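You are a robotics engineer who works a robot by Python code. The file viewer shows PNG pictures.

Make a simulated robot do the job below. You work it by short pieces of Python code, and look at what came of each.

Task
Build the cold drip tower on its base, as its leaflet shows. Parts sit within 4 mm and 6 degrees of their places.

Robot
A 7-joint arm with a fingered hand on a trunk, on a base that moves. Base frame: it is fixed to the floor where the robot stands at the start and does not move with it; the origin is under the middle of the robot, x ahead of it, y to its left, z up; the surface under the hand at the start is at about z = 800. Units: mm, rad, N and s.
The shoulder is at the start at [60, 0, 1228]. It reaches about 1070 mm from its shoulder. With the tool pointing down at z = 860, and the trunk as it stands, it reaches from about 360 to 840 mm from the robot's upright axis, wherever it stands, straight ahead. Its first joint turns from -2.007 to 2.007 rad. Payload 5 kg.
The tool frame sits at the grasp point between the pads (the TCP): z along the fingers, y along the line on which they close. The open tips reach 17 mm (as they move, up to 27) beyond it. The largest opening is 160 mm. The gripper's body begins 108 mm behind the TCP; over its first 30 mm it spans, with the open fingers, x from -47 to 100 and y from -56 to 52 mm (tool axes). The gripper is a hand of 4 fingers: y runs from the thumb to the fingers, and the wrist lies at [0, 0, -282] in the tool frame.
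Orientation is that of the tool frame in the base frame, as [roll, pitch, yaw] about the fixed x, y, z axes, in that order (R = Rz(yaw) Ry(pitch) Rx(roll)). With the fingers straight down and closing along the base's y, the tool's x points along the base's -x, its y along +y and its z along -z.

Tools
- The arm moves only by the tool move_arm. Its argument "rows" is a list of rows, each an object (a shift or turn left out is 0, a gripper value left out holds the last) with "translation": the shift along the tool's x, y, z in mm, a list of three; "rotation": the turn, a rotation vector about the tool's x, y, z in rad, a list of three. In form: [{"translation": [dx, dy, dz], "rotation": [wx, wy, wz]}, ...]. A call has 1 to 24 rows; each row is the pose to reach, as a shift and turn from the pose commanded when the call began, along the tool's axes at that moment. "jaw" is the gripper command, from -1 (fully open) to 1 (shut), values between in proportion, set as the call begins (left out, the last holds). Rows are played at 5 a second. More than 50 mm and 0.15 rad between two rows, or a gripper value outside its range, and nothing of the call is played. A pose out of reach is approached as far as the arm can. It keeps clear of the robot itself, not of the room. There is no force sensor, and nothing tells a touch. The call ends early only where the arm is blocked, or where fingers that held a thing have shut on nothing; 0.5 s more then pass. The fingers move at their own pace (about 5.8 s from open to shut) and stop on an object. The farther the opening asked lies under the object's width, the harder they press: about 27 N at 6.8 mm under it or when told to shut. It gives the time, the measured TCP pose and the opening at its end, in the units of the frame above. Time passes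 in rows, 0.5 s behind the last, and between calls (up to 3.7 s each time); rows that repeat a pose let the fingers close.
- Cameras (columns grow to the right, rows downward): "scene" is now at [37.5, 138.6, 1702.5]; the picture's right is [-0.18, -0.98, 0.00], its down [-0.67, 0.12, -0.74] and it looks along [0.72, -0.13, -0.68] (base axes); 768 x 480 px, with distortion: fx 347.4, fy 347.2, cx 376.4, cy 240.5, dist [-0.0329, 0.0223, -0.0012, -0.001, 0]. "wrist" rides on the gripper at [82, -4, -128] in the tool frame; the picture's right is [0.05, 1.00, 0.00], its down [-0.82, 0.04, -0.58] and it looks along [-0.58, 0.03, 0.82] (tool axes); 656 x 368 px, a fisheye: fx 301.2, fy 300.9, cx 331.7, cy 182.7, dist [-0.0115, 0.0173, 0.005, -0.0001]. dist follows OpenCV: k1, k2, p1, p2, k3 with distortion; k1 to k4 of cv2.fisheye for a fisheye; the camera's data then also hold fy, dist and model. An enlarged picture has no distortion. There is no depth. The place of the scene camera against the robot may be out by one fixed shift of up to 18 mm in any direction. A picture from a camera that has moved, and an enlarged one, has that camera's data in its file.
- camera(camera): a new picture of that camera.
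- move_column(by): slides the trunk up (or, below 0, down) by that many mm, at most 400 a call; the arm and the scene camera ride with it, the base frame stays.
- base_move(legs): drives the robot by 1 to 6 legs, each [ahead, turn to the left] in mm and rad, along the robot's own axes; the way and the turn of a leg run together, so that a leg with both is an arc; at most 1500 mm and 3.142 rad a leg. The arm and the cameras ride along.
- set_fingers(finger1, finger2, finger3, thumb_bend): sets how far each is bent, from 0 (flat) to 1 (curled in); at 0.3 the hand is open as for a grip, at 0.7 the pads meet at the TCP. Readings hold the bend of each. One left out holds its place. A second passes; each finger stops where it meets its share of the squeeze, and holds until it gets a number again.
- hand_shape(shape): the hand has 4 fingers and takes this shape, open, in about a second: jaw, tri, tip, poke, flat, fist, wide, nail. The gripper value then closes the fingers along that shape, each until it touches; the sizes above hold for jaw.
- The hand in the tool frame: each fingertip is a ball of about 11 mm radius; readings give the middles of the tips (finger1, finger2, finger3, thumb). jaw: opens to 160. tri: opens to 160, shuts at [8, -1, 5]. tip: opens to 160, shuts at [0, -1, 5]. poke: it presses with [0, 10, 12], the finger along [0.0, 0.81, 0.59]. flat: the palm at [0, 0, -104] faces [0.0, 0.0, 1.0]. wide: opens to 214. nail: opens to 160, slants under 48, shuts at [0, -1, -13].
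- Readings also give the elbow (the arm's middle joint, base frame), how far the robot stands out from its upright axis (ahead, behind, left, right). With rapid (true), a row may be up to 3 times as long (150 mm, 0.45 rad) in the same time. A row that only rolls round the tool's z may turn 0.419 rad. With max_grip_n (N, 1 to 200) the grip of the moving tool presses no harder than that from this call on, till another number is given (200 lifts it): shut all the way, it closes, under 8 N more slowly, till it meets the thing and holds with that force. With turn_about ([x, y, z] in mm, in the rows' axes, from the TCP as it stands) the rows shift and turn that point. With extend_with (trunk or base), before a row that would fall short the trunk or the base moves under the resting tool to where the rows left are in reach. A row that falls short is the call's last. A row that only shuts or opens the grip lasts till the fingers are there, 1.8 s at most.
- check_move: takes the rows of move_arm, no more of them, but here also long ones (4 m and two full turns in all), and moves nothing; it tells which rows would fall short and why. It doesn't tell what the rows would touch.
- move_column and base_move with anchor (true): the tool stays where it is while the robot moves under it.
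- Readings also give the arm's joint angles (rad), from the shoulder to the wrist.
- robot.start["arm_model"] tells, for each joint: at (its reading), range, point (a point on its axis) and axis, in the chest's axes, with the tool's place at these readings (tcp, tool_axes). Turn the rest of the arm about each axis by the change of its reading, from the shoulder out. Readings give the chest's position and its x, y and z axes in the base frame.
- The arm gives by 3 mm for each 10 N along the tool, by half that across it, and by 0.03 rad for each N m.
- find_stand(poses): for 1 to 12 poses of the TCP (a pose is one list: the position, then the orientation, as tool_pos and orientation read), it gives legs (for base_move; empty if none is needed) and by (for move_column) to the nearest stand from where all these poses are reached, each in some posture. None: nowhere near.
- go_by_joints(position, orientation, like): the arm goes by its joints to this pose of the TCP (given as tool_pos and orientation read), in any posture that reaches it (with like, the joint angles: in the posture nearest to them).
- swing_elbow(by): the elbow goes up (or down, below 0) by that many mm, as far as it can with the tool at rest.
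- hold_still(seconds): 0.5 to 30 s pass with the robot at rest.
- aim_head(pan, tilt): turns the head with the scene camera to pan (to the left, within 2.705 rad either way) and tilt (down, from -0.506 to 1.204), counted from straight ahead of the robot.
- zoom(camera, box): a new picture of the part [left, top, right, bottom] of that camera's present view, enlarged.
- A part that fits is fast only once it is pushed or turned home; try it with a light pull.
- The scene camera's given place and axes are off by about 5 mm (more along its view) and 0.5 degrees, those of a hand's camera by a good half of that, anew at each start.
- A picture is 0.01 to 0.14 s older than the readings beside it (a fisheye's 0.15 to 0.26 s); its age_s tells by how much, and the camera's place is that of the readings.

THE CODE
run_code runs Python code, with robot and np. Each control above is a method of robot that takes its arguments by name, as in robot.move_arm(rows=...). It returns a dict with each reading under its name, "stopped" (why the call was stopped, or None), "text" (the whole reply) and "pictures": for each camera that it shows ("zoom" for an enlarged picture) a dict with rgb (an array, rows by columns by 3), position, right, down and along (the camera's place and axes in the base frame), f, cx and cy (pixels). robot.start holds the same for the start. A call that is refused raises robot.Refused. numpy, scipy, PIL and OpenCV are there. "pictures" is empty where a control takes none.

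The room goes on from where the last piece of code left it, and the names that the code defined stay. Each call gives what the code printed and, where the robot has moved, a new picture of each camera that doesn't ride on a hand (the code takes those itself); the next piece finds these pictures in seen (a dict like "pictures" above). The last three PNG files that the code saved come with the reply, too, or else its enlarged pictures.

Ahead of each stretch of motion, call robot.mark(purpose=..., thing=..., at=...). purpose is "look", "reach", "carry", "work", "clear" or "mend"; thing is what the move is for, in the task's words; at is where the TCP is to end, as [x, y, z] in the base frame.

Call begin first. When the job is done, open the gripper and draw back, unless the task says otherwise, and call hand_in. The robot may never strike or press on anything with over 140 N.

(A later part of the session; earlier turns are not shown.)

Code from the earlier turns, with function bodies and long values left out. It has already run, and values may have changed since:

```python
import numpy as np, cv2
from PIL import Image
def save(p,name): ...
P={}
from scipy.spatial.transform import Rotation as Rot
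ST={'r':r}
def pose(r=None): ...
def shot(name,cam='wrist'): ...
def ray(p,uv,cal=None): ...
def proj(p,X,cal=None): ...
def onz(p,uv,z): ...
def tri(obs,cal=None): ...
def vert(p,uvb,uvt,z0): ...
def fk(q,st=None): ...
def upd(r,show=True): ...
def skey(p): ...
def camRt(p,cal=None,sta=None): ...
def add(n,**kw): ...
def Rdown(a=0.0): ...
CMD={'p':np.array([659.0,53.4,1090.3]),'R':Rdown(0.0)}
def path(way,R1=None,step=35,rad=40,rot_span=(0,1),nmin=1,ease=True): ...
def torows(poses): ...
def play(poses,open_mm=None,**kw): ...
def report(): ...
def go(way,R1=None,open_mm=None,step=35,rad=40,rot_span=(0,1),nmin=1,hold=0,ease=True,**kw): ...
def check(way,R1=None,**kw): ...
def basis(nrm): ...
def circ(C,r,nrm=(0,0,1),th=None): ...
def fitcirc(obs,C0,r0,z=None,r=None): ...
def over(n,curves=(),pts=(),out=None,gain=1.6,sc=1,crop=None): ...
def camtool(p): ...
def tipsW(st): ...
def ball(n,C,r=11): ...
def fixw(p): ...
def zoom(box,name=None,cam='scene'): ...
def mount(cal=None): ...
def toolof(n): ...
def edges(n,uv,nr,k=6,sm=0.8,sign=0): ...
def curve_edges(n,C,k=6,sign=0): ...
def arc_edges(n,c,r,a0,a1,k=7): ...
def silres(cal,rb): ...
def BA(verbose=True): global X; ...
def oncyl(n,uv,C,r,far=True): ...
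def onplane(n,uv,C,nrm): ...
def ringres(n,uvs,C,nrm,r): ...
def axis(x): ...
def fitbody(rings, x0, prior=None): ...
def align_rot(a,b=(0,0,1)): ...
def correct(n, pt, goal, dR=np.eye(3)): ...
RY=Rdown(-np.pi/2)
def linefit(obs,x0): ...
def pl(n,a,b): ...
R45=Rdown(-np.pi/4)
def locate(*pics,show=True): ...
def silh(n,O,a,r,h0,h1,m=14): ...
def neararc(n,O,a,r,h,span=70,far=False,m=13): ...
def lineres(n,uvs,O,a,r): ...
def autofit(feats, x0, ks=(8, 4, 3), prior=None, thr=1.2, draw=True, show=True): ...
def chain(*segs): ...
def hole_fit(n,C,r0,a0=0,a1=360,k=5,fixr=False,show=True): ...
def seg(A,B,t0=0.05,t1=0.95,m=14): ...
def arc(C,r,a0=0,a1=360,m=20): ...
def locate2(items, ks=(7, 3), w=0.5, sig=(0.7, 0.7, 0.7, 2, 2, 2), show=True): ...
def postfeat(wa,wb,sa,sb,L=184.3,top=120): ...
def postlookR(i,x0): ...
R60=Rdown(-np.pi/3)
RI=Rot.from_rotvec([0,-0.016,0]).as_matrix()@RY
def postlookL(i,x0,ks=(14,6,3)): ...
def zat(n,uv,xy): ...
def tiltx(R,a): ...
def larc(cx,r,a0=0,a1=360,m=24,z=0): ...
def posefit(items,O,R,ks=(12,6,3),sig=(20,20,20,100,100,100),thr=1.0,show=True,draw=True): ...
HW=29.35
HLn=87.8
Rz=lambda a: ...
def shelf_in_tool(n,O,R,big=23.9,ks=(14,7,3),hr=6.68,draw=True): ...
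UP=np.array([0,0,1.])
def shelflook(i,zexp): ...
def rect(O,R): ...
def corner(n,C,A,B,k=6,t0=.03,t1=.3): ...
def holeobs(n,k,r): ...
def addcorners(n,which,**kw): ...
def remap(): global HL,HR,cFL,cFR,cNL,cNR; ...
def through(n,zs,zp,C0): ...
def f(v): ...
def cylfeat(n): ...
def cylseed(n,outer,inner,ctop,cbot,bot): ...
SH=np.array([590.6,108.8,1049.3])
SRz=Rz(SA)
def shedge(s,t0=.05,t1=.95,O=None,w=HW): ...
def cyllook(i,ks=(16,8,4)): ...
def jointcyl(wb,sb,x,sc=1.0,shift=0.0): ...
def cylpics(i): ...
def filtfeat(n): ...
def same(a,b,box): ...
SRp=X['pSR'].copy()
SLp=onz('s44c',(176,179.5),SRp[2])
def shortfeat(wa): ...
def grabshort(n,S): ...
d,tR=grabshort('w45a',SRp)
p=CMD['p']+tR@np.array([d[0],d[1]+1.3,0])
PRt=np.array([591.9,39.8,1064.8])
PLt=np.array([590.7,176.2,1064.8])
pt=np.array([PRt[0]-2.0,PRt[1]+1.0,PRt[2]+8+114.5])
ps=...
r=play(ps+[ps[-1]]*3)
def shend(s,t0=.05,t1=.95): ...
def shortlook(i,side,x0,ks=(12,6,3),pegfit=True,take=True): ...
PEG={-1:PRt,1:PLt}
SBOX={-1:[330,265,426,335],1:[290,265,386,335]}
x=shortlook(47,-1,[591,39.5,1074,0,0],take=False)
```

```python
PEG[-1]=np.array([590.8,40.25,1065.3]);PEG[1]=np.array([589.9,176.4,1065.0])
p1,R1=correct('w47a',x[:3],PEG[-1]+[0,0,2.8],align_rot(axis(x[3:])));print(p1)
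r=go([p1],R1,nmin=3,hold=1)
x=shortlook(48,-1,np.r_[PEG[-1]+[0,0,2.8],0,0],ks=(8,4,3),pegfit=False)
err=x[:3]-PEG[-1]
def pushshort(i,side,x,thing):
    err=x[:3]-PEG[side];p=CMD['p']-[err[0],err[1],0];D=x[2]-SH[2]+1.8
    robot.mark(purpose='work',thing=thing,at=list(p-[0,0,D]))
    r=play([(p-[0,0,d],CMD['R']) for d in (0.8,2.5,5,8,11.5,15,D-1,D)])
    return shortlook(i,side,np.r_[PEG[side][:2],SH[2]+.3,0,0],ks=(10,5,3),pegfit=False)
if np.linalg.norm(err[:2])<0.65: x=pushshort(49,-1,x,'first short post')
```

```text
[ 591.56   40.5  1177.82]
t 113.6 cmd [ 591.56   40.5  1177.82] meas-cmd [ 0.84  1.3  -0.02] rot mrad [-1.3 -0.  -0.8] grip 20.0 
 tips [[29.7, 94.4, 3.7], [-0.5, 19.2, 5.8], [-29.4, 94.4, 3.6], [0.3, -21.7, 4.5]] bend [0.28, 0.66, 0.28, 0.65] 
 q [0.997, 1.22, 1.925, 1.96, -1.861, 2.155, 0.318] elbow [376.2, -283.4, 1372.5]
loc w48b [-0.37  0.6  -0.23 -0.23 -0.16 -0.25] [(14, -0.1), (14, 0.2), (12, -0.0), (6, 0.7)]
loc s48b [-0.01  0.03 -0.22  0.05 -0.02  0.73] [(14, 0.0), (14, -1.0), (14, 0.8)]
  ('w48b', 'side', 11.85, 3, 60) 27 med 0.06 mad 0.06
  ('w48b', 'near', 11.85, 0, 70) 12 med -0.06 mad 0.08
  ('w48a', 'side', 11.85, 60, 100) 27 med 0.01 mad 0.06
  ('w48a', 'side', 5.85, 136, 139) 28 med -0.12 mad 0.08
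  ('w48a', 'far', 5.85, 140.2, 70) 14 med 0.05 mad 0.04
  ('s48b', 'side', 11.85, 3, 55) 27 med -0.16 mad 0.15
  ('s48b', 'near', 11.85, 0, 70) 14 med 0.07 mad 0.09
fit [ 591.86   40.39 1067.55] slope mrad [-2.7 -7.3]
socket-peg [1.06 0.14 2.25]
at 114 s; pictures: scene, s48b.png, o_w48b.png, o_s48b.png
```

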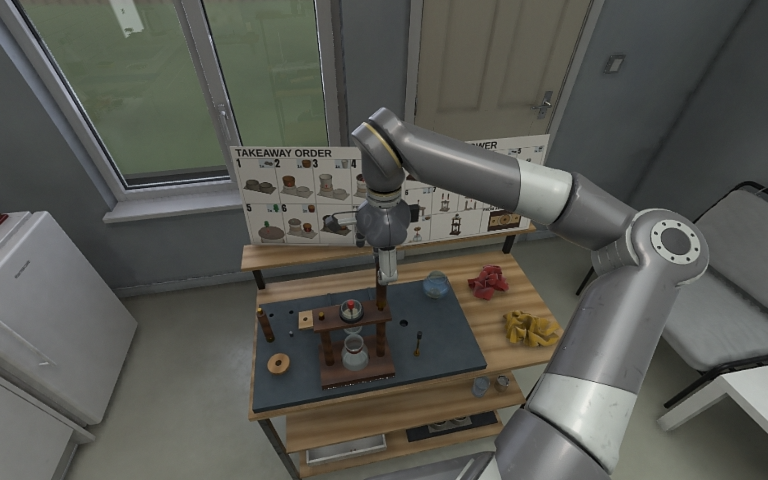

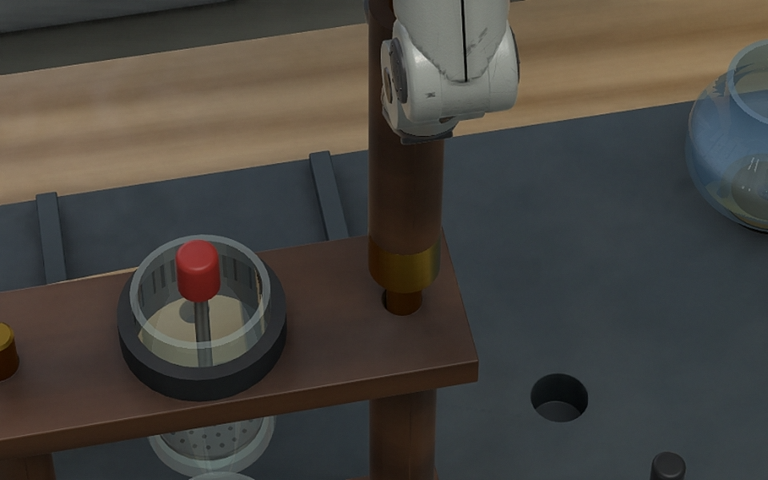

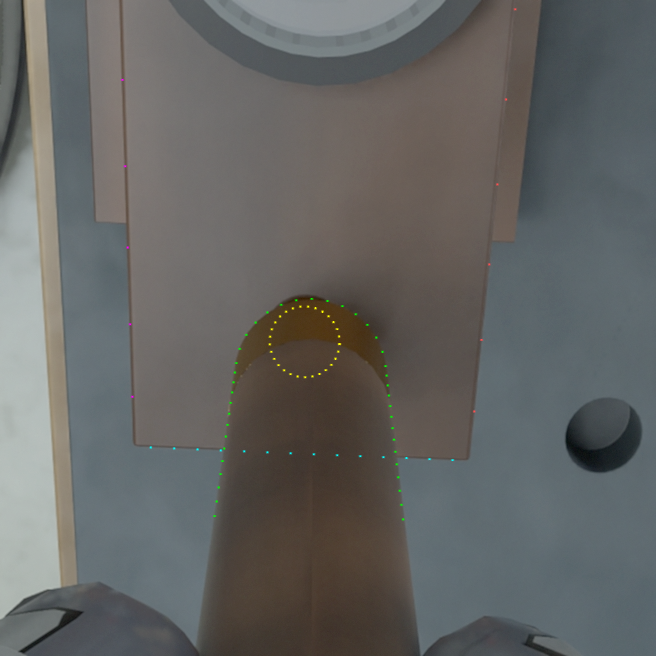

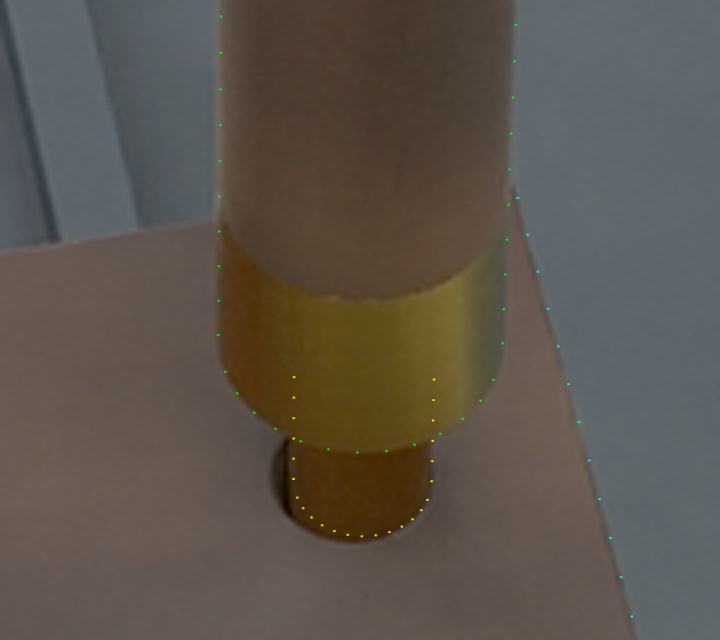

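```python
PEG[-1][1]=40.45
r=go([CMD['p']+[-1.05,0.05,-0.3]],nmin=1,hold=1)
x=shortlook(49,-1,np.r_[PEG[-1]+[0,0,2.0],0,0],ks=(8,4,3),pegfit=False)
err=x[:3]-PEG[-1]
if np.linalg.norm(err[:2])<0.65: x=pushshort(50,-1,x,'first short post')
```

```text
t 114.2 cmd [ 590.51   40.55 1177.52] meas-cmd [ 0.29  0.25 -0.52] rot mrad [-2.3 -0.  -0.8] grip 20.0 
 tips [[29.7, 94.4, 3.7], [-0.5, 19.2, 5.8], [-29.4, 94.4, 3.6], [0.3, -21.7, 4.5]] bend [0.28, 0.66, 0.28, 0.65] 
 q [0.997, 1.22, 1.927, 1.963, -1.859, 2.154, 0.321] elbow [376.2, -283.4, 1372.5]
loc w49b [ 1.09  0.35  0.31 -0.23  0.3   0.23] [(14, 0.0), (13, -0.1), (13, -0.0), (4, -0.0)]
loc s49b [-0.02  0.04 -0.22 -0.01 -0.07  0.73] [(14, -0.0), (14, -1.0), (14, 0.7)]
  ('w49b', 'side', 11.85, 3, 60) 26 med -0.00 mad 0.05
  ('w49b', 'near', 11.85, 0, 70) 12 med -0.21 mad 0.12
  ('w49a', 'side', 11.85, 60, 100) 25 med -0.00 mad 0.00
  ('w49a', 'side', 5.85, 136, 139) 28 med -0.12 mad 0.05
  ('w49a', 'far', 5.85, 140.2, 70) 14 med 0.05 mad 0.04
  ('s49b', 'side', 11.85, 3, 55) 27 med -0.09 mad 0.16
  ('s49b', 'near', 11.85, 0, 70) 14 med 0.08 mad 0.01
fit [ 591.18   40.59 1066.68] slope mrad [-3.4 -8.5]
socket-peg [0.38 0.14 1.38]
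t 116.0 cmd [ 590.13   40.41 1158.34] meas-cmd [ 0.47 -0.51 -0.34] rot mrad [-2.3 -0.  -0.8] grip 20.1 
 tips [[29.7, 94.4, 3.7], [-0.5, 19.2, 5.8], [-29.4, 94.4, 3.6], [0.3, -21.7, 4.5]] bend [0.28, 0.66, 0.28, 0.65] 
 q [1.0, 1.244, 1.904, 1.99, -1.869, 2.124, 0.349] elbow [374.9, -284.9, 1366.5]
loc w50b [ 0.22  0.78 -0.74 -0.18 -0.    0.16] [(14, -0.0), (14, 0.0), (14, -0.1), (11, -0.0)]
loc s50b [-0.01  0.03 -0.23  0.04 -0.04  0.72] [(14, 0.0), (14, -1.0), (14, 0.7)]
  ('w50b', 'side', 11.85, 3, 60) 25 med -0.02 mad 0.04
  ('w50b', 'near', 11.85, 0, 70) 6 med -0.26 mad 0.15
  ('w50a', 'side', 11.85, 60, 100) 27 med -0.05 mad 0.04
  ('w50a', 'side', 5.85, 136, 139) 28 med -0.12 mad 0.12
  ('w50a', 'far', 5.85, 140.2, 70) 14 med 0.06 mad 0.03
  ('s50b', 'side', 11.85, 3, 55) 27 med -0.00 mad 0.13
  ('s50b', 'near', 11.85, 0, 70) 14 med 0.05 mad 0.05
fit [ 590.7    40.43 1049.39] slope mrad [-4.  -9.4]
socket-peg [ -0.1   -0.02 -15.91]
at 116 s; pictures: scene, s50b.png, o_w50b.png, o_s50b.png
```

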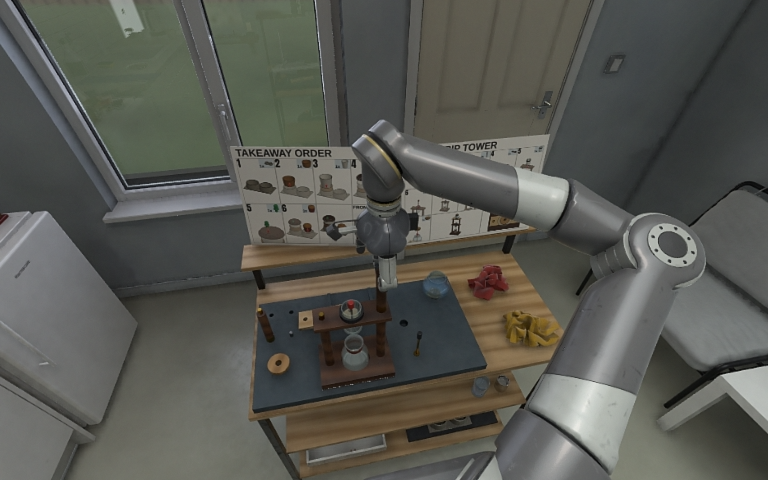

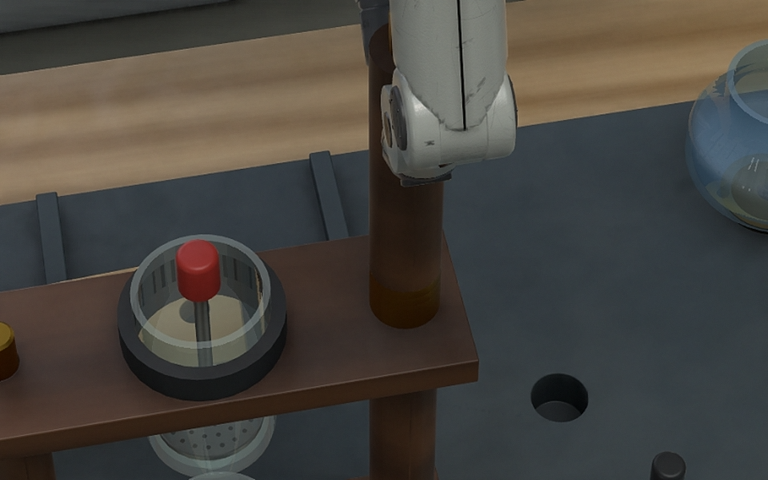

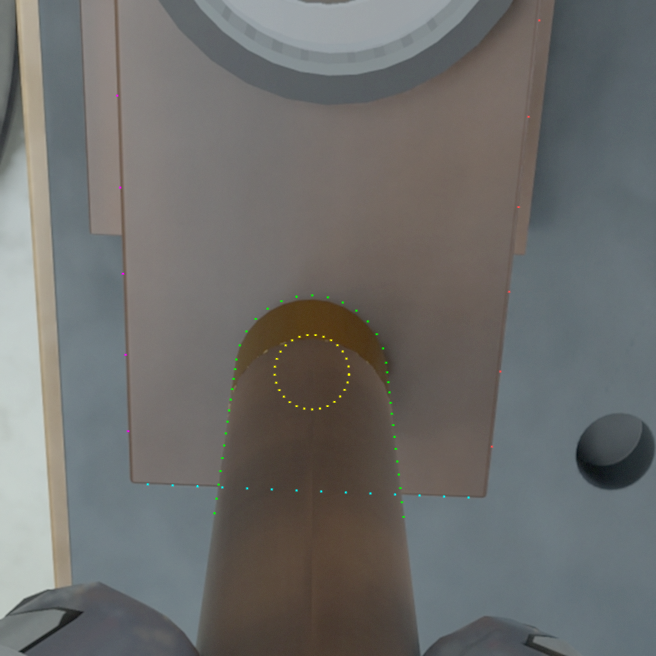

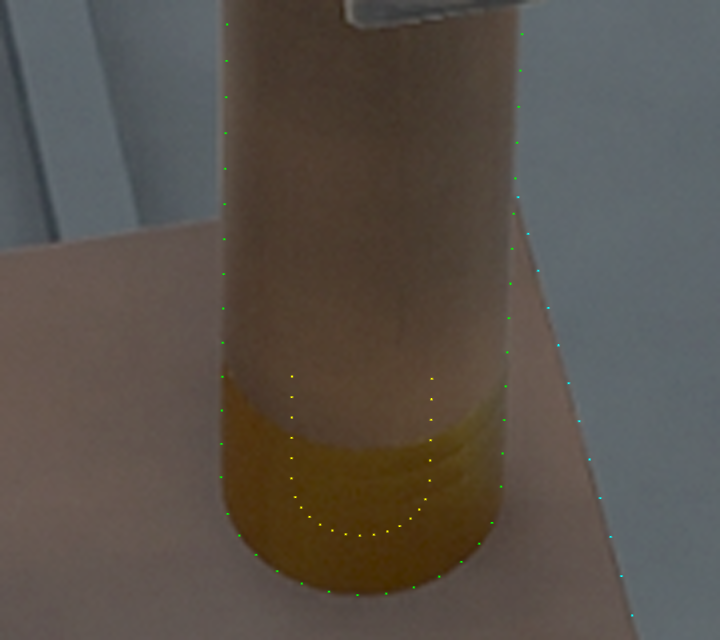

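```python
p=CMD['p'].copy()
robot.mark(purpose='clear',thing='first short post',at=list(p+[0,0,140]))
r=play([(p,CMD['R'])],open_mm=44)
z0=ST['r']['trunk travel left (down, up)']
r=upd(robot.move_column(by=140),False);print(z0,r['text'])
CMD['p']=p+[0,0,z0[1]-r['trunk travel left (down, up)'][1]];report()
def iksim(poses,q=None,st=None):
    q=np.array(ST['r']['joint angles'] if q is None else q,float);out=[]
    for p,R in poses:
        for it in range(6):
            pts,T=fk(q,st);e=np.r_[p-pts[7],Rot.from_matrix(R@T.T).as_rotvec()*300]
            J=np.zeros((6,7))
            for j in range(7):
                q2=q.copy();q2[j]+=1e-4;p2,T2=fk(q2,st);J[:,j]=np.r_[p2[7]-pts[7],Rot.from_matrix(T2@T.T).as_rotvec()*300]/1e-4
            q=q+J.T@np.linalg.solve(J@J.T+np.eye(6)*1,e)
            if np.abs(e).max()<.5: break
        out.append((q.copy(),fk(q,st)[0]))
    return out
def segd(A,B,Q):
    v=B-A;t=np.clip((Q-A)@v/(v@v),0,1);return np.linalg.norm(A+t[:,None]*v-Q,axis=1).min()
def armclear(poses,Q,q=None):
    o=iksim(poses,q);Q=np.array(Q,float)
    c=np.array([[segd(p[1],p[3],Q)-75,segd(p[3],p[4],Q)-70,segd(p[4],p[5],Q)-55,segd(p[5],p[5]+(p[7]-p[5])*.6,Q)-65] for _,p in o])
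    print('clearance upper, elbow, forearm, hand',c.min(0).round(0),'end q',o[-1][0],'elbow',o[-1][1][3].round(0));return o
tgt=np.array([SLp[0],SLp[1],939.5])+1.25*R45[:,1]+[-1.0,-0.5,0]
ps=path([[tgt[0],tgt[1],1230],tgt],R45,step=38,rad=70,rot_span=(.15,.6))
TOW=[[591,40,1191],[591,40,1120],[591,109,1092],[561,20,1049],[620,20,1049],[561,197,1049],[620,197,1049]]
o=armclear(ps,TOW);print(len(ps))
```

```text
t 117.5 cmd [ 590.13   40.41 1158.34] meas-cmd [ 1.07 -0.11 -0.14] rot mrad [-1.3 -0.  -0.8] grip 44.3 
 tips [[30.3, 123.7, -14.0], [-0.2, 33.6, 5.6], [-29.8, 122.5, -12.8], [0.5, -34.7, 3.8]] bend [0.01, 0.59, 0.02, 0.59] 
 q [1.0, 1.246, 1.902, 1.991, -1.871, 2.122, 0.349] elbow [371.2, -285.5, 1363.8]
[-837.0, 153.0] clock: 119.8
tool_pos: [591.0, 41.1, 1297.4]
orientation: [3.133, -0.003, 1.57]
grip_width: 44.3
shape: tip
bend: [0.05, 0.59, 0.02, 0.59]
fingertips: [[30.2, 119.1, -10.4], [-0.2, 33.6, 5.6], [-29.8, 122.5, -12.8], [0.5, -34.7, 3.8]]
joint angles: [0.998, 1.251, 1.904, 1.993, -1.878, 2.129, 0.349]
elbow: [378.4, -284.0, 1501.5]
trunk travel left (down, up): [-977.0, 13.0]
robot x, y, heading: [88.2, -1.0, 0.003]
stands out: [641.0, 302.0, 345.0, 360.0]
chest position: [88.8, -0.3, 1368.4]
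chest axes: [[1.0, -0.0001, -0.0002], [0.0001, 1.0, 0.0], [0.0002, 0.0, 1.0]]
head pan, tilt: [-0.183, 0.744]
t 119.8 cmd [ 590.13   40.41 1298.34] meas-cmd [ 0.87  0.69 -0.94] rot mrad [-1.3 -0.  -0.8] grip 44.3 
 tips [[30.2, 119.1, -10.4], [-0.2, 33.6, 5.6], [-29.8, 122.5, -12.8], [0.5, -34.7, 3.8]] bend [0.05, 0.59, 0.02, 0.59] 
 q [0.998, 1.251, 1.904, 1.993, -1.878, 2.129, 0.349] elbow [378.4, -284.0, 1501.5]
clearance upper, elbow, forearm, hand [ 65.  33.  54. 103.] end q [ 0.11  1.7   1.37  1.29 -2.12  1.61 -0.06] elbow [ 533.   -3. 1312.]
21
at 120 s; pictures: scene
```

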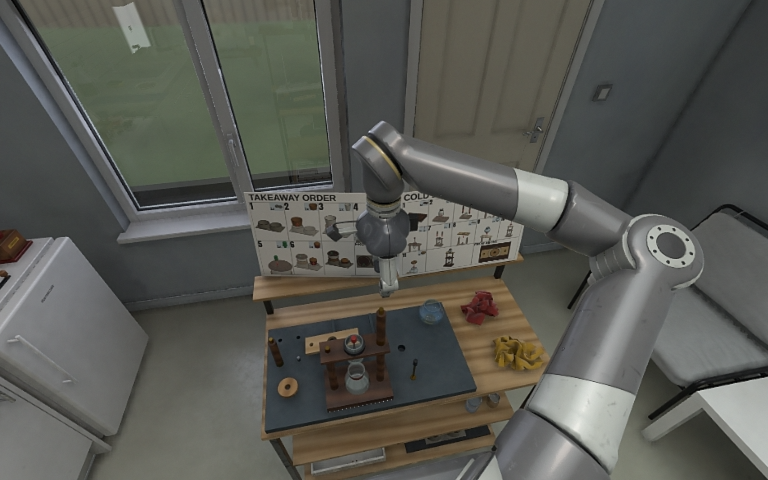

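```python
def swing(by,q=None):
    q=np.array(ST['r']['joint angles'] if q is None else q,float);pts,T0=fk(q);p0=pts[7];z=pts[3][2]+by
    for it in range(300):
        pts,T=fk(q);J=np.zeros((7,7))
        for j in range(7):
            q2=q.copy();q2[j]+=1e-4;p2,T2=fk(q2);J[:,j]=np.r_[p2[7]-pts[7],Rot.from_matrix(T2@T.T).as_rotvec()*300,p2[3][2]-pts[3][2]]/1e-4
        e=np.r_[p0-pts[7],Rot.from_matrix(T0@T.T).as_rotvec()*300,np.clip(z-pts[3][2],-3,3)]
        q=q+J.T@np.linalg.solve(J@J.T+np.eye(7)*100,e)
        if abs(e[6])<.5: break
    return q
TOW2=TOW+[[590,176,1191],[590,176,1120]]
for by in (100,160,200,230):
    q=swing(by);print(by,q,fk(q)[0][3].round(0))
    o=armclear(ps[::2]+[ps[-1]],TOW,q)
    ps2=[(np.array(a,float),R_) for a,R_ in [([708,340,1080],R45),([708,340,1212],R45),([650,260,1212],R60),([590,176,1212],RY),([590,176,1230],RY),([670,172,1230],RY)]]
    o=iksim(ps2,o[-1][0]);print('   at left post',o[3][1][3].round(0))
    o=armclear([(np.array([750,168,z],float),RY) for z in (1230,1130,1030,930,880,845)],TOW2,o[-1][0])
```

```text
100 [ 1.09  0.94  1.74  1.99 -1.47  1.74  0.39] [ 326. -255. 1602.]
clearance upper, elbow, forearm, hand [114.  84. 101. 103.] end q [ 0.05  1.52  1.13  1.29 -1.78  1.38  0.01] elbow [ 537.   16. 1370.]
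   at left post [ 428. -176. 1574.]
clearance upper, elbow, forearm, hand [123.  29.  19.  68.] end q [ 0.32  1.63  1.03  1.3  -1.81  1.21  0.63] elbow [ 525.  -89. 1325.]
160 [ 1.12  0.71  1.62  1.99 -1.19  1.52  0.33] [ 294. -210. 1662.]
clearance upper, elbow, forearm, hand [141. 111. 127. 103.] end q [-0.    1.43  0.99  1.29 -1.59  1.26  0.03] elbow [ 535.   33. 1400.]
   at left post [ 398. -141. 1631.]
clearance upper, elbow, forearm, hand [132.  44.  33.  68.] end q [ 0.25  1.53  0.87  1.3  -1.58  1.07  0.65] elbow [ 532.  -66. 1359.]
200 [ 1.12  0.52  1.49  1.99 -0.96  1.37  0.22] [ 270. -159. 1702.]
clearance upper, elbow, forearm, hand [160. 129. 144. 103.] end q [-0.04  1.38  0.9   1.29 -1.46  1.18  0.02] elbow [ 532.   46. 1418.]
   at left post [ 377. -111. 1663.]
clearance upper, elbow, forearm, hand [139.  53.  42.  68.] end q [ 0.19  1.47  0.76  1.3  -1.43  0.98  0.65] elbow [ 535.  -48. 1378.]
230 [ 1.02  0.32  1.28  1.99 -0.69  1.26  0.06] [ 250.  -93. 1732.]
clearance upper, elbow, forearm, hand [176. 144. 158. 103.] end q [-0.08  1.33  0.81  1.29 -1.34  1.12  0.01] elbow [ 528.   59. 1433.]
   at left post [ 359.  -82. 1685.]
clearance upper, elbow, forearm, hand [145.  62.  49.  68.] end q [ 0.14  1.43  0.67  1.3  -1.3   0.91  0.63] elbow [ 536.  -31. 1392.]
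at 120 s; pictures: none, as the robot has not moved
```

```python
robot.mark(purpose='reach',thing='second short post',at=list(tgt))
r=upd(robot.swing_elbow(by=180),False);report()
ps=path([[tgt[0],tgt[1],1230],tgt],R45,step=38,rad=70,rot_span=(.15,.6))
o=armclear(ps[::2]+[ps[-1]],TOW)
print(robot.check_move(rows=torows(ps))['text'])
r=play(ps+[ps[-1]]*2)
zoom([215,20,445,250],'w51a','wrist');zoom([255,295,415,395],'s51b')
d,tR=grabshort('w51a',SLp)
```

```text
t 121.8 cmd [ 590.13   40.41 1298.34] meas-cmd [1.07 0.49 0.96] rot mrad [-2.3 -0.  -0.8] grip 44.9 
 tips [[30.2, 119.1, -10.4], [-0.2, 33.6, 5.6], [-29.8, 122.5, -12.8], [0.5, -34.7, 3.8]] bend [0.05, 0.59, 0.02, 0.59] 
 q [1.124, 0.641, 1.576, 1.99, -1.108, 1.463, 0.291] elbow [283.5, -190.3, 1677.5]
clearance upper, elbow, forearm, hand [149. 118. 134. 103.] end q [-0.01  1.41  0.96  1.29 -1.54  1.23  0.02] elbow [ 532.   38. 1407.]
every row is in reach
fingertips at the last pose, as now bent (base frame): [[772.0, 445.0, 950.0], [733.0, 363.0, 934.0], [818.0, 405.0, 953.0], [685.0, 315.0, 936.0]]
t 126.8 cmd [708.61 339.65 939.5 ] meas-cmd [-0.31 -1.55 -1.7 ] rot mrad [-2.5  2.5  1.8] grip 44.9 
 tips [[30.2, 119.1, -10.4], [-0.2, 33.6, 5.6], [-29.8, 122.5, -12.8], [0.5, -34.7, 3.8]] bend [0.05, 0.59, 0.02, 0.59] 
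 q [-0.016, 1.415, 0.951, 1.281, -1.536, 1.225, 0.019] elbow [533.7, 36.3, 1406.9]
  ('w51a', 'side', 11.85, 20, 100) 28 med 0.05 mad 0.10
  ('w51a', 'near', 11.85, 0, 70) 14 med -0.04 mad 0.05
  ('w51a', 'side', 5.85, 136, 139) 24 med 0.09 mad 0.00
  ('w51a', 'far', 5.85, 140.2, 70) 13 med 0.00 mad 0.06
  ('w51a', 'near', 11.85, 125.2, 60) 10 med -0.03 mad 0.05
fit [708.79 338.99 823.47] slope mrad [-0.5 -4.6]
[709.34 338.22 937.49] [ 0.62 -0.23  5.3 ]
at 127 s; pictures: scene, w51a.png, s51b.png, o_w51a.png
```

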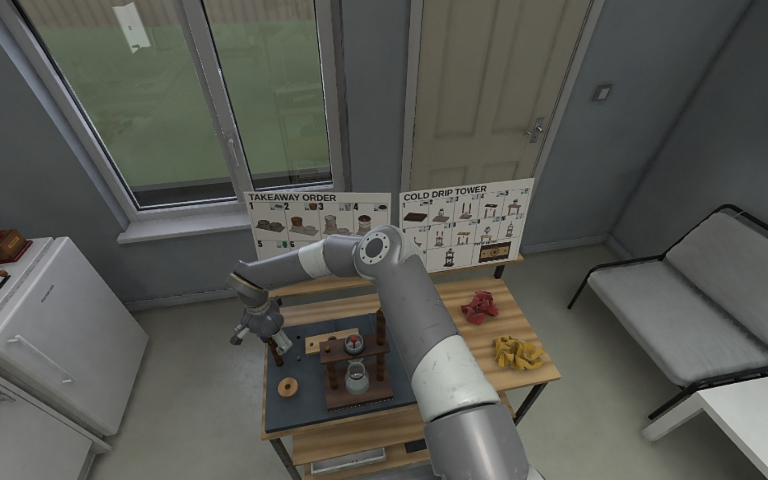

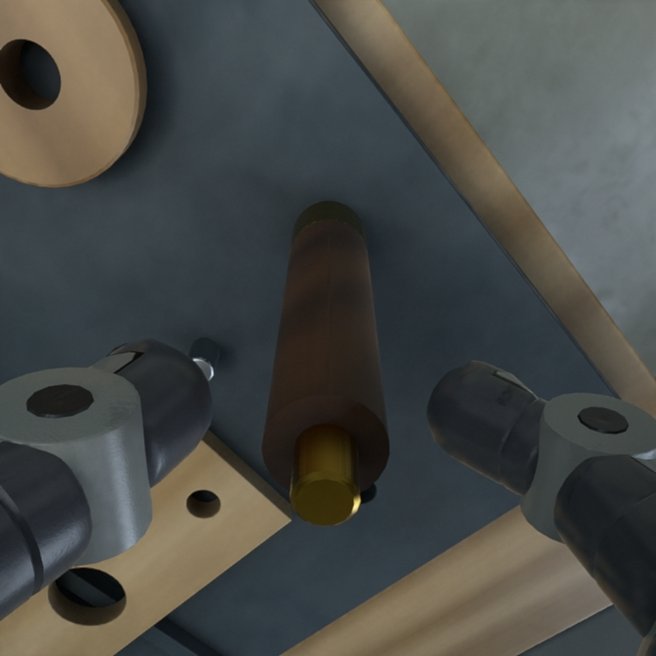

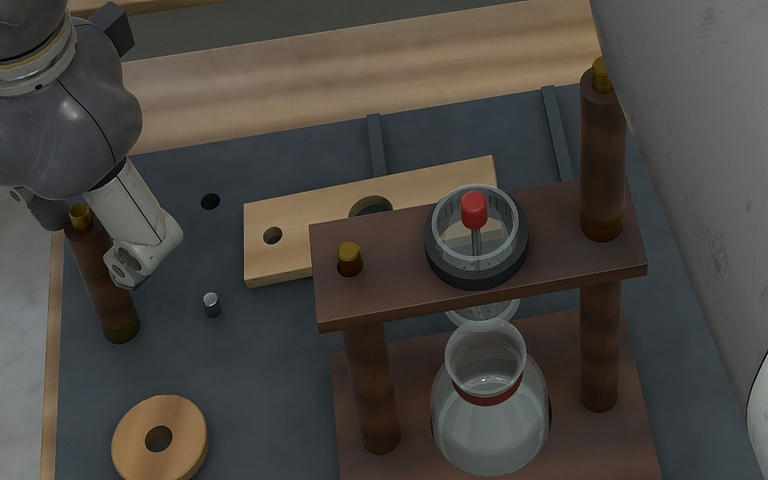

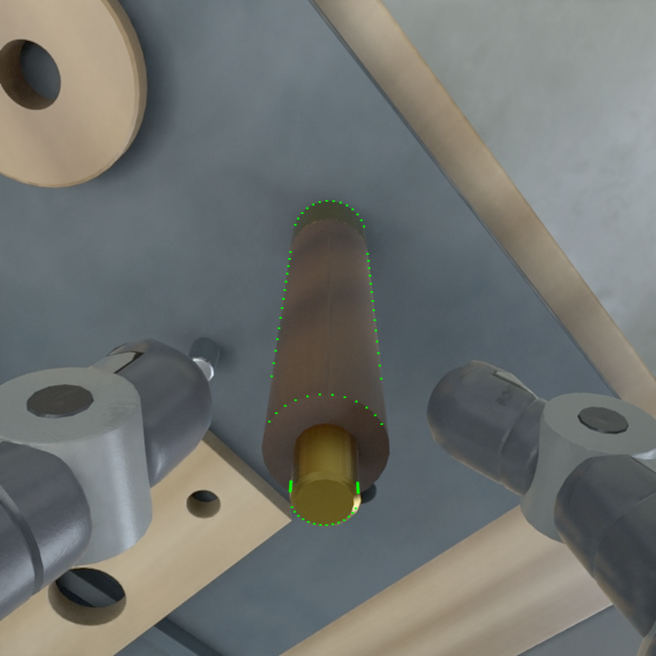

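```python
p=CMD['p']+tR@np.array([d[0],d[1]+1.2,0])
r=play([(p,CMD['R'])]*6,open_mm=0,max_grip_n=16)
assert 17<r['grip_width']<25
G=PEG[1];pt=np.array([G[0]-0.8,G[1]+0.5,G[2]+7+113])
RI2=Rot.from_rotvec([0,-0.009,0]).as_matrix()@RY
robot.mark(purpose='carry',thing='second short post',at=[pt[0],pt[1],1161])
ps=chain(dict(way=[p+[0,0,6]],ease=False),dict(way=[p+[0,0,20]],ease=False),dict(way=[[p[0],p[1],1212],[pt[0],pt[1],1212],pt],R1=RI2,step=37,rad=60,rot_span=(.35,.85)))
print(len(ps));r=play(ps+[ps[-1]]*3)
SBOX[1]=[304,305,400,375]
x=shortlook(52,1,np.r_[G+[0,0,8],0,0],pegfit=False)
```

```text
t 128.5 cmd [708.86 340.77 939.5 ] meas-cmd [ 1.14 -0.87 -1.  ] rot mrad [-2.5  2.5  1.8] grip 21.6 
 tips [[30.5, 116.0, -8.2], [0.1, 18.0, 4.8], [-29.9, 113.2, -4.8], [0.3, -22.7, 3.0]] bend [0.09, 0.67, 0.1, 0.64] 
 q [-0.019, 1.415, 0.951, 1.274, -1.534, 1.229, 0.014] elbow [534.0, 38.5, 1406.2]
18
t 132.8 cmd [ 589.1  176.9 1185. ] meas-cmd [ 0.7  0.9 -0.3] rot mrad [-3.   2.4  5.2] grip 21.0 
 tips [[29.8, 95.8, 4.1], [1.0, 18.4, 6.2], [-29.6, 101.9, 1.6], [0.3, -22.7, 3.0]] bend [0.26, 0.67, 0.19, 0.64] 
 q [0.607, 0.799, 1.3, 2.011, -1.26, 1.271, 0.764] elbow [401.9, -132.9, 1629.1]
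loc w52b [-0.38  1.41 -0.7  -0.28 -0.35  0.25] [(14, -0.0), (10, -0.1), (11, 0.1)]
loc s52b [-0.01  0.06  0.36  0.2   0.16  0.17] [(14, 0.1), (14, -0.2), (13, -0.4)]
  ('w52b', 'side', 11.85, 3, 60) 25 med 0.01 mad 0.09
  ('w52b', 'near', 11.85, 0, 70) 11 med -0.20 mad 0.15
  ('w52a', 'side', 11.85, 60, 100) 25 med 0.15 mad 0.08
  ('w52a', 'side', 5.85, 136, 139) 27 med -0.04 mad 0.02
  ('w52a', 'far', 5.85, 140.2, 70) 13 med 0.10 mad 0.04
  ('s52b', 'side', 11.85, 3, 55) 28 med -0.09 mad 0.36
  ('s52b', 'near', 11.85, 0, 70) 14 med 0.14 mad 0.03
fit [ 587.89  176.74 1071.43] slope mrad [-2.  -9.7]
socket-peg [-2.01  0.34  6.43]
at 133 s; pictures: scene, s52b.png, o_w52b.png, o_s52b.png
```

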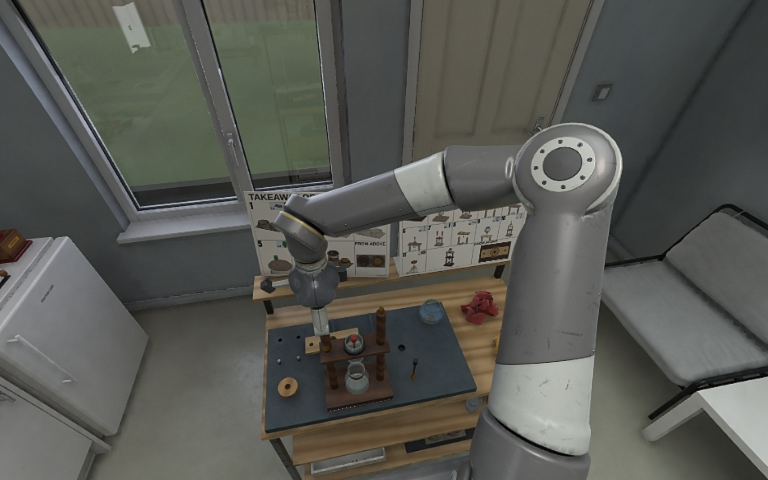

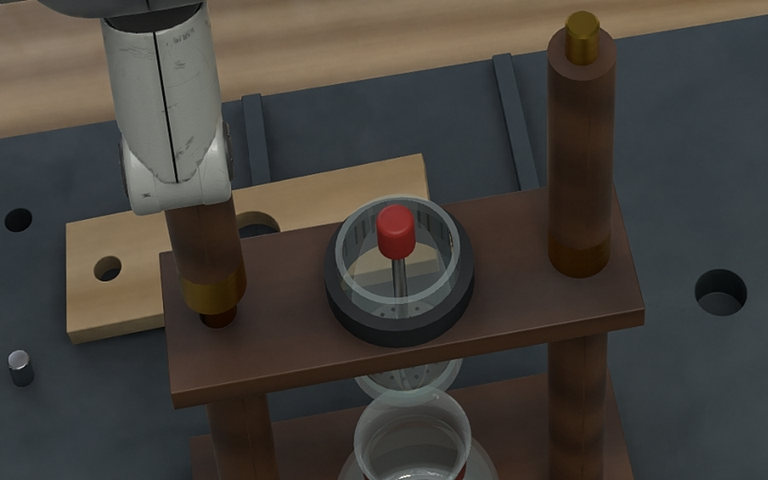

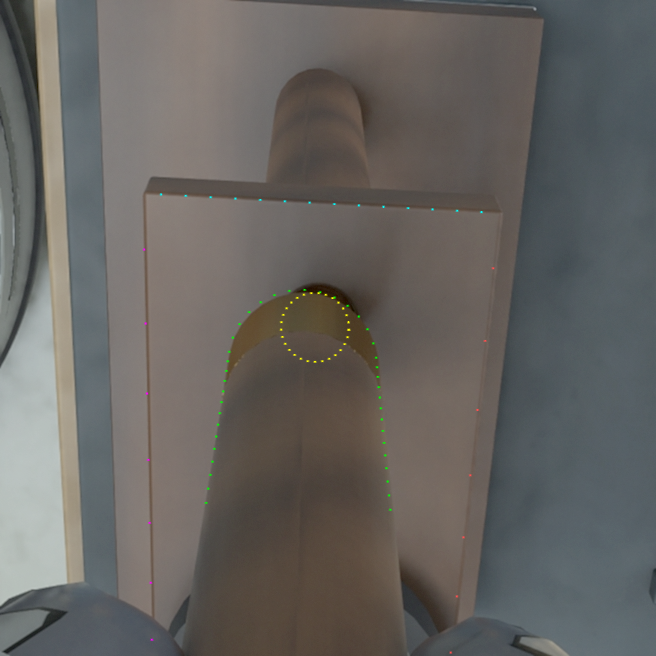

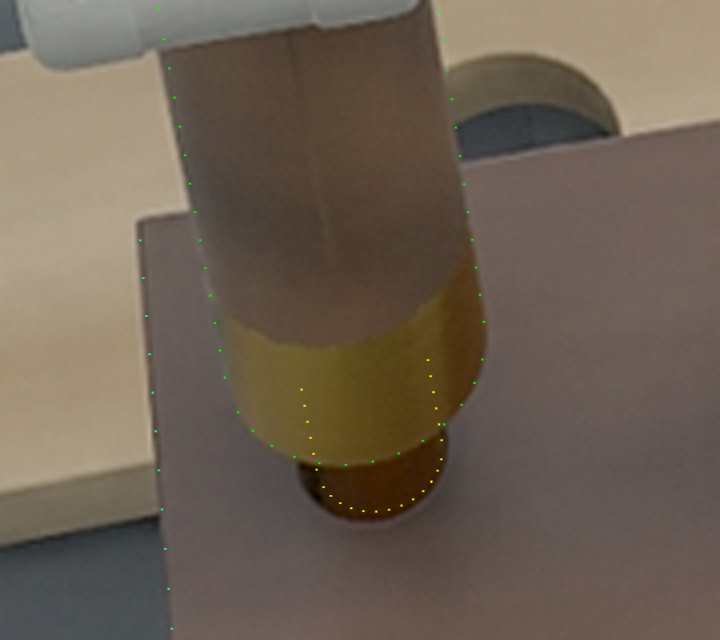

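```python
PEG[1]=np.array([590.0,176.3,1065.0])
r=go([CMD['p']+[2.1,-0.45,-3.8]],nmin=2,hold=1)
x=shortlook(53,1,np.r_[PEG[1]+[0,0,2.6],0,-0.008],ks=(8,4,3),pegfit=False)
err=x[:3]-PEG[1]
if np.linalg.norm(err[:2])<0.65: x=pushshort(54,1,x,'second short post')
```

```text
t 133.8 cmd [ 591.2   176.45 1181.2 ] meas-cmd [ 0.    0.65 -0.4 ] rot mrad [-2.   2.4  5.2] grip 19.4 
 tips [[30.5, 94.6, 5.6], [1.0, 18.4, 6.2], [-30.3, 102.9, 2.0], [0.4, -22.3, 2.9]] bend [0.27, 0.66, 0.18, 0.64] 
 q [0.602, 0.805, 1.29, 2.011, -1.265, 1.264, 0.768] elbow [405.8, -131.3, 1629.0]
loc w53b [ 0.42  0.55 -2.59 -0.15  0.12  0.16] [(14, 0.0), (10, -0.1), (11, 0.1)]
loc s53b [-0.03  0.05  0.37  0.29  0.02  0.32] [(14, 0.2), (14, -0.3), (12, -0.1)]
  ('w53b', 'side', 11.85, 3, 60) 11 med -0.07 mad 0.16
  ('w53b', 'near', 11.85, 0, 70) 4 med 0.37 mad 0.17
  ('w53a', 'side', 11.85, 60, 100) 25 med 0.34 mad 0.12
  ('w53a', 'side', 5.85, 136, 139) 13 med 0.01 mad 0.01
  ('w53a', 'far', 5.85, 140.2, 70) 13 med -0.01 mad 0.07
  ('s53b', 'side', 11.85, 3, 55) 28 med -0.05 mad 0.16
  ('s53b', 'near', 11.85, 0, 70) 2 med 0.75 mad 0.13
fit [ 587.41  175.68 1068.78] slope mrad [26.1  8.6]
socket-peg [-2.59 -0.62  3.78]
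at 134 s; pictures: scene, s53b.png, o_w53b.png, o_s53b.png
```

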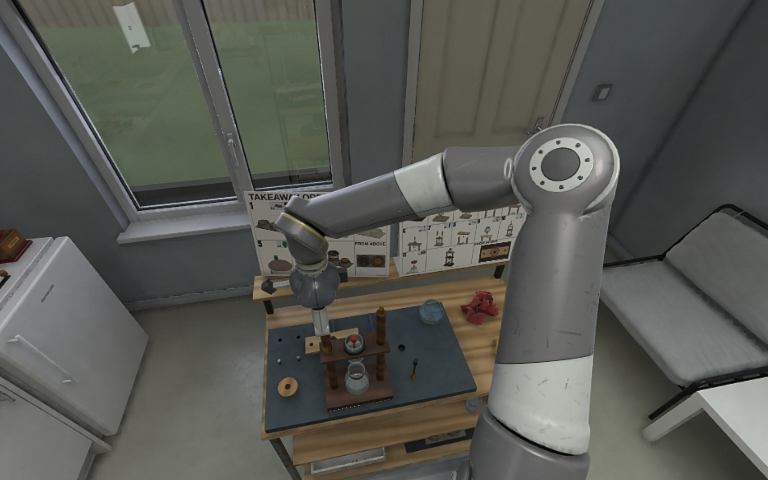

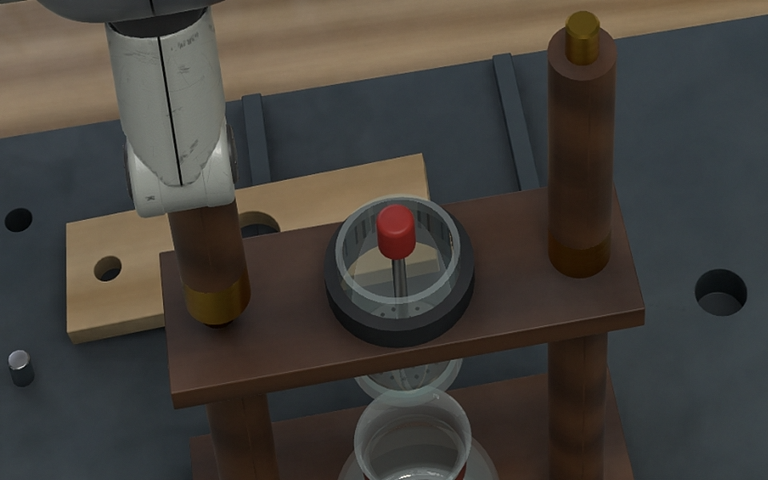

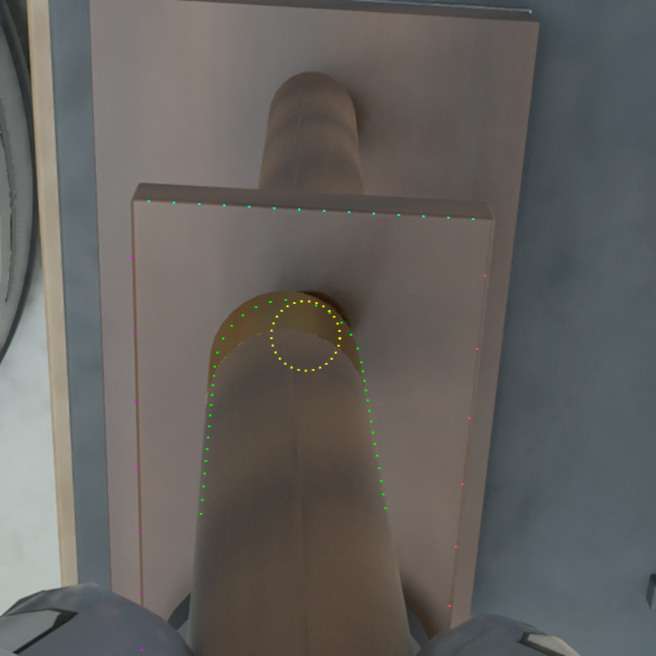

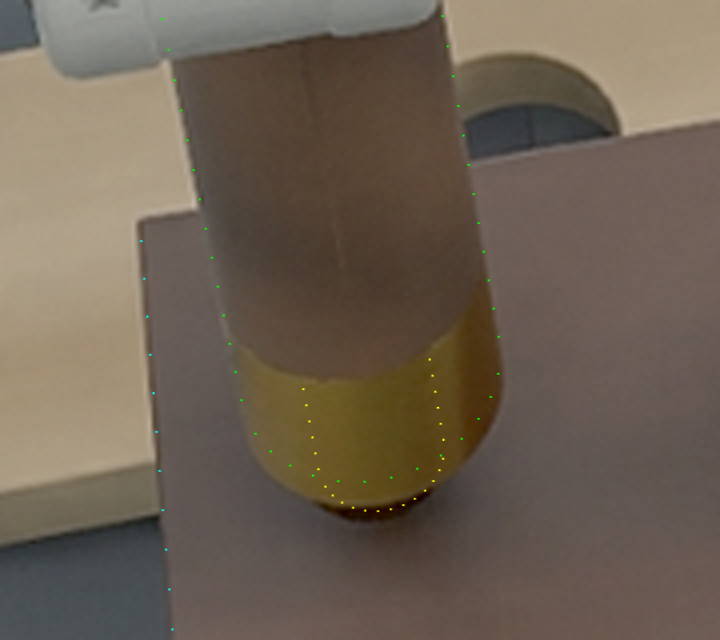

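```python
x=shortlook(53,1,[586.5,176,1066.5,0.03,0],ks=(8,4,3),pegfit=False,take=False)
Image.fromarray(np.hstack([P['w52a']['rgb'][150:600,130:530],P['w53a']['rgb'][150:600,130:530]])).save('t.png')
```

```text
loc w53b [ 0.41  0.56 -2.57 -0.15  0.14  0.11] [(14, 0.0), (10, -0.1), (11, 0.1)]
loc s53b [-0.03  0.04  0.36  0.29  0.02  0.33] [(14, 0.1), (14, -0.3), (12, -0.1)]
  ('w53b', 'side', 11.85, 3, 60) 20 med 0.13 mad 0.10
  ('w53b', 'near', 11.85, 0, 70) 14 med 0.20 mad 0.19
  ('w53a', 'side', 11.85, 60, 100) 22 med 0.27 mad 0.11
  ('w53a', 'side', 5.85, 136, 139) 20 med 0.00 mad 0.07
  ('w53a', 'far', 5.85, 140.2, 70) 14 med 0.15 mad 0.04
  ('s53b', 'side', 11.85, 3, 55) 28 med -0.01 mad 0.40
  ('s53b', 'near', 11.85, 0, 70) 14 med 0.08 mad 0.12
fit [ 586.44  176.1  1066.21] slope mrad [ 35.5 -10.4]
socket-peg [-3.56 -0.2   1.21]
at 134 s; pictures: o_w53b.png, o_s53b.png, t.png
```

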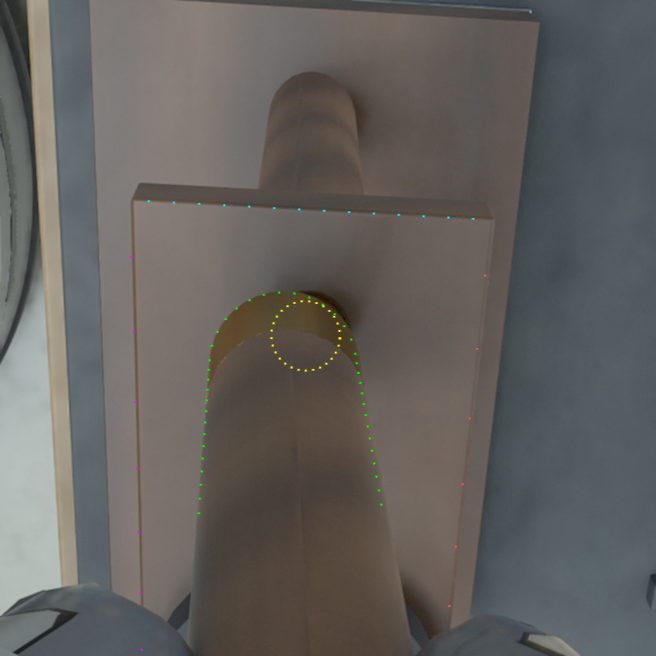

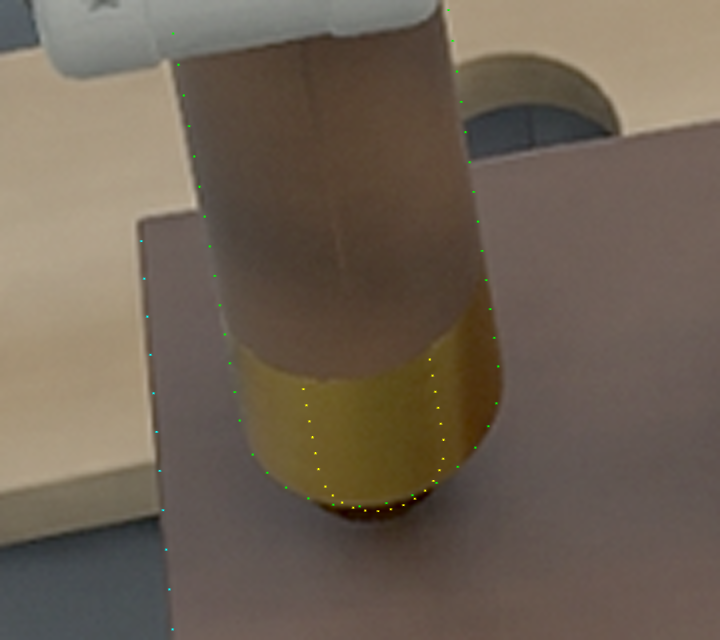

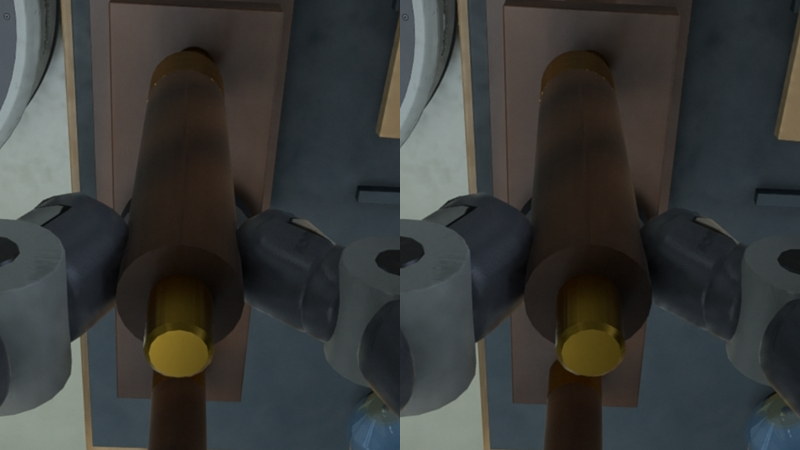

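```python
p1,R1=correct('w53a',x[:3],PEG[1]+[0,0,2.5],align_rot(axis([x[3]*.9,-0.004])));print(p1)
r=go([p1],R1,nmin=3,hold=1)
x=shortlook(54,1,np.r_[PEG[1]+[0,0,2.5],0.003,-0.005],ks=(10,5,3),pegfit=False)
err=x[:3]-PEG[1]
if np.linalg.norm(err[:2])<0.65: x=pushshort(55,1,x,'second short post')
```

```text
[ 591.01  177.12 1182.62]
t 134.9 cmd [ 591.01  177.12 1182.62] meas-cmd [ 0.69  1.38 -0.52] rot mrad [ 1.   1.4 -1.7] grip 19.4 
 tips [[30.0, 94.3, 3.8], [-0.1, 18.6, 5.6], [-30.3, 102.9, 2.0], [0.4, -22.3, 2.9]] bend [0.27, 0.66, 0.18, 0.64] 
 q [0.609, 0.785, 1.299, 2.035, -1.278, 1.232, 0.813] elbow [400.3, -130.9, 1633.7]
loc w54b [-0.2   1.45 -2.44 -0.24 -0.1  -0.05] [(14, 0.0), (14, -0.1), (13, 0.1)]
loc s54b [-0.02  0.05  0.37  0.28  0.08  0.22] [(14, 0.1), (14, -0.3), (12, -0.3)]
  ('w54b', 'side', 11.85, 3, 60) 24 med 0.11 mad 0.05
  ('w54b', 'near', 11.85, 0, 70) 14 med -0.14 mad 0.12
  ('w54a', 'side', 11.85, 60, 100) 26 med 0.11 mad 0.13
  ('w54a', 'side', 5.85, 136, 139) 24 med -0.05 mad 0.06
  ('w54a', 'far', 5.85, 140.2, 70) 14 med 0.13 mad 0.05
  ('s54b', 'side', 11.85, 3, 55) 26 med -0.17 mad 0.30
  ('s54b', 'near', 11.85, 0, 70) 14 med 0.20 mad 0.01
fit [ 590.02  177.47 1069.13] slope mrad [  3.6 -10.2]
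socket-peg [0.02 1.17 4.13]
at 135 s; pictures: scene, s54b.png, o_w54b.png, o_s54b.png
```

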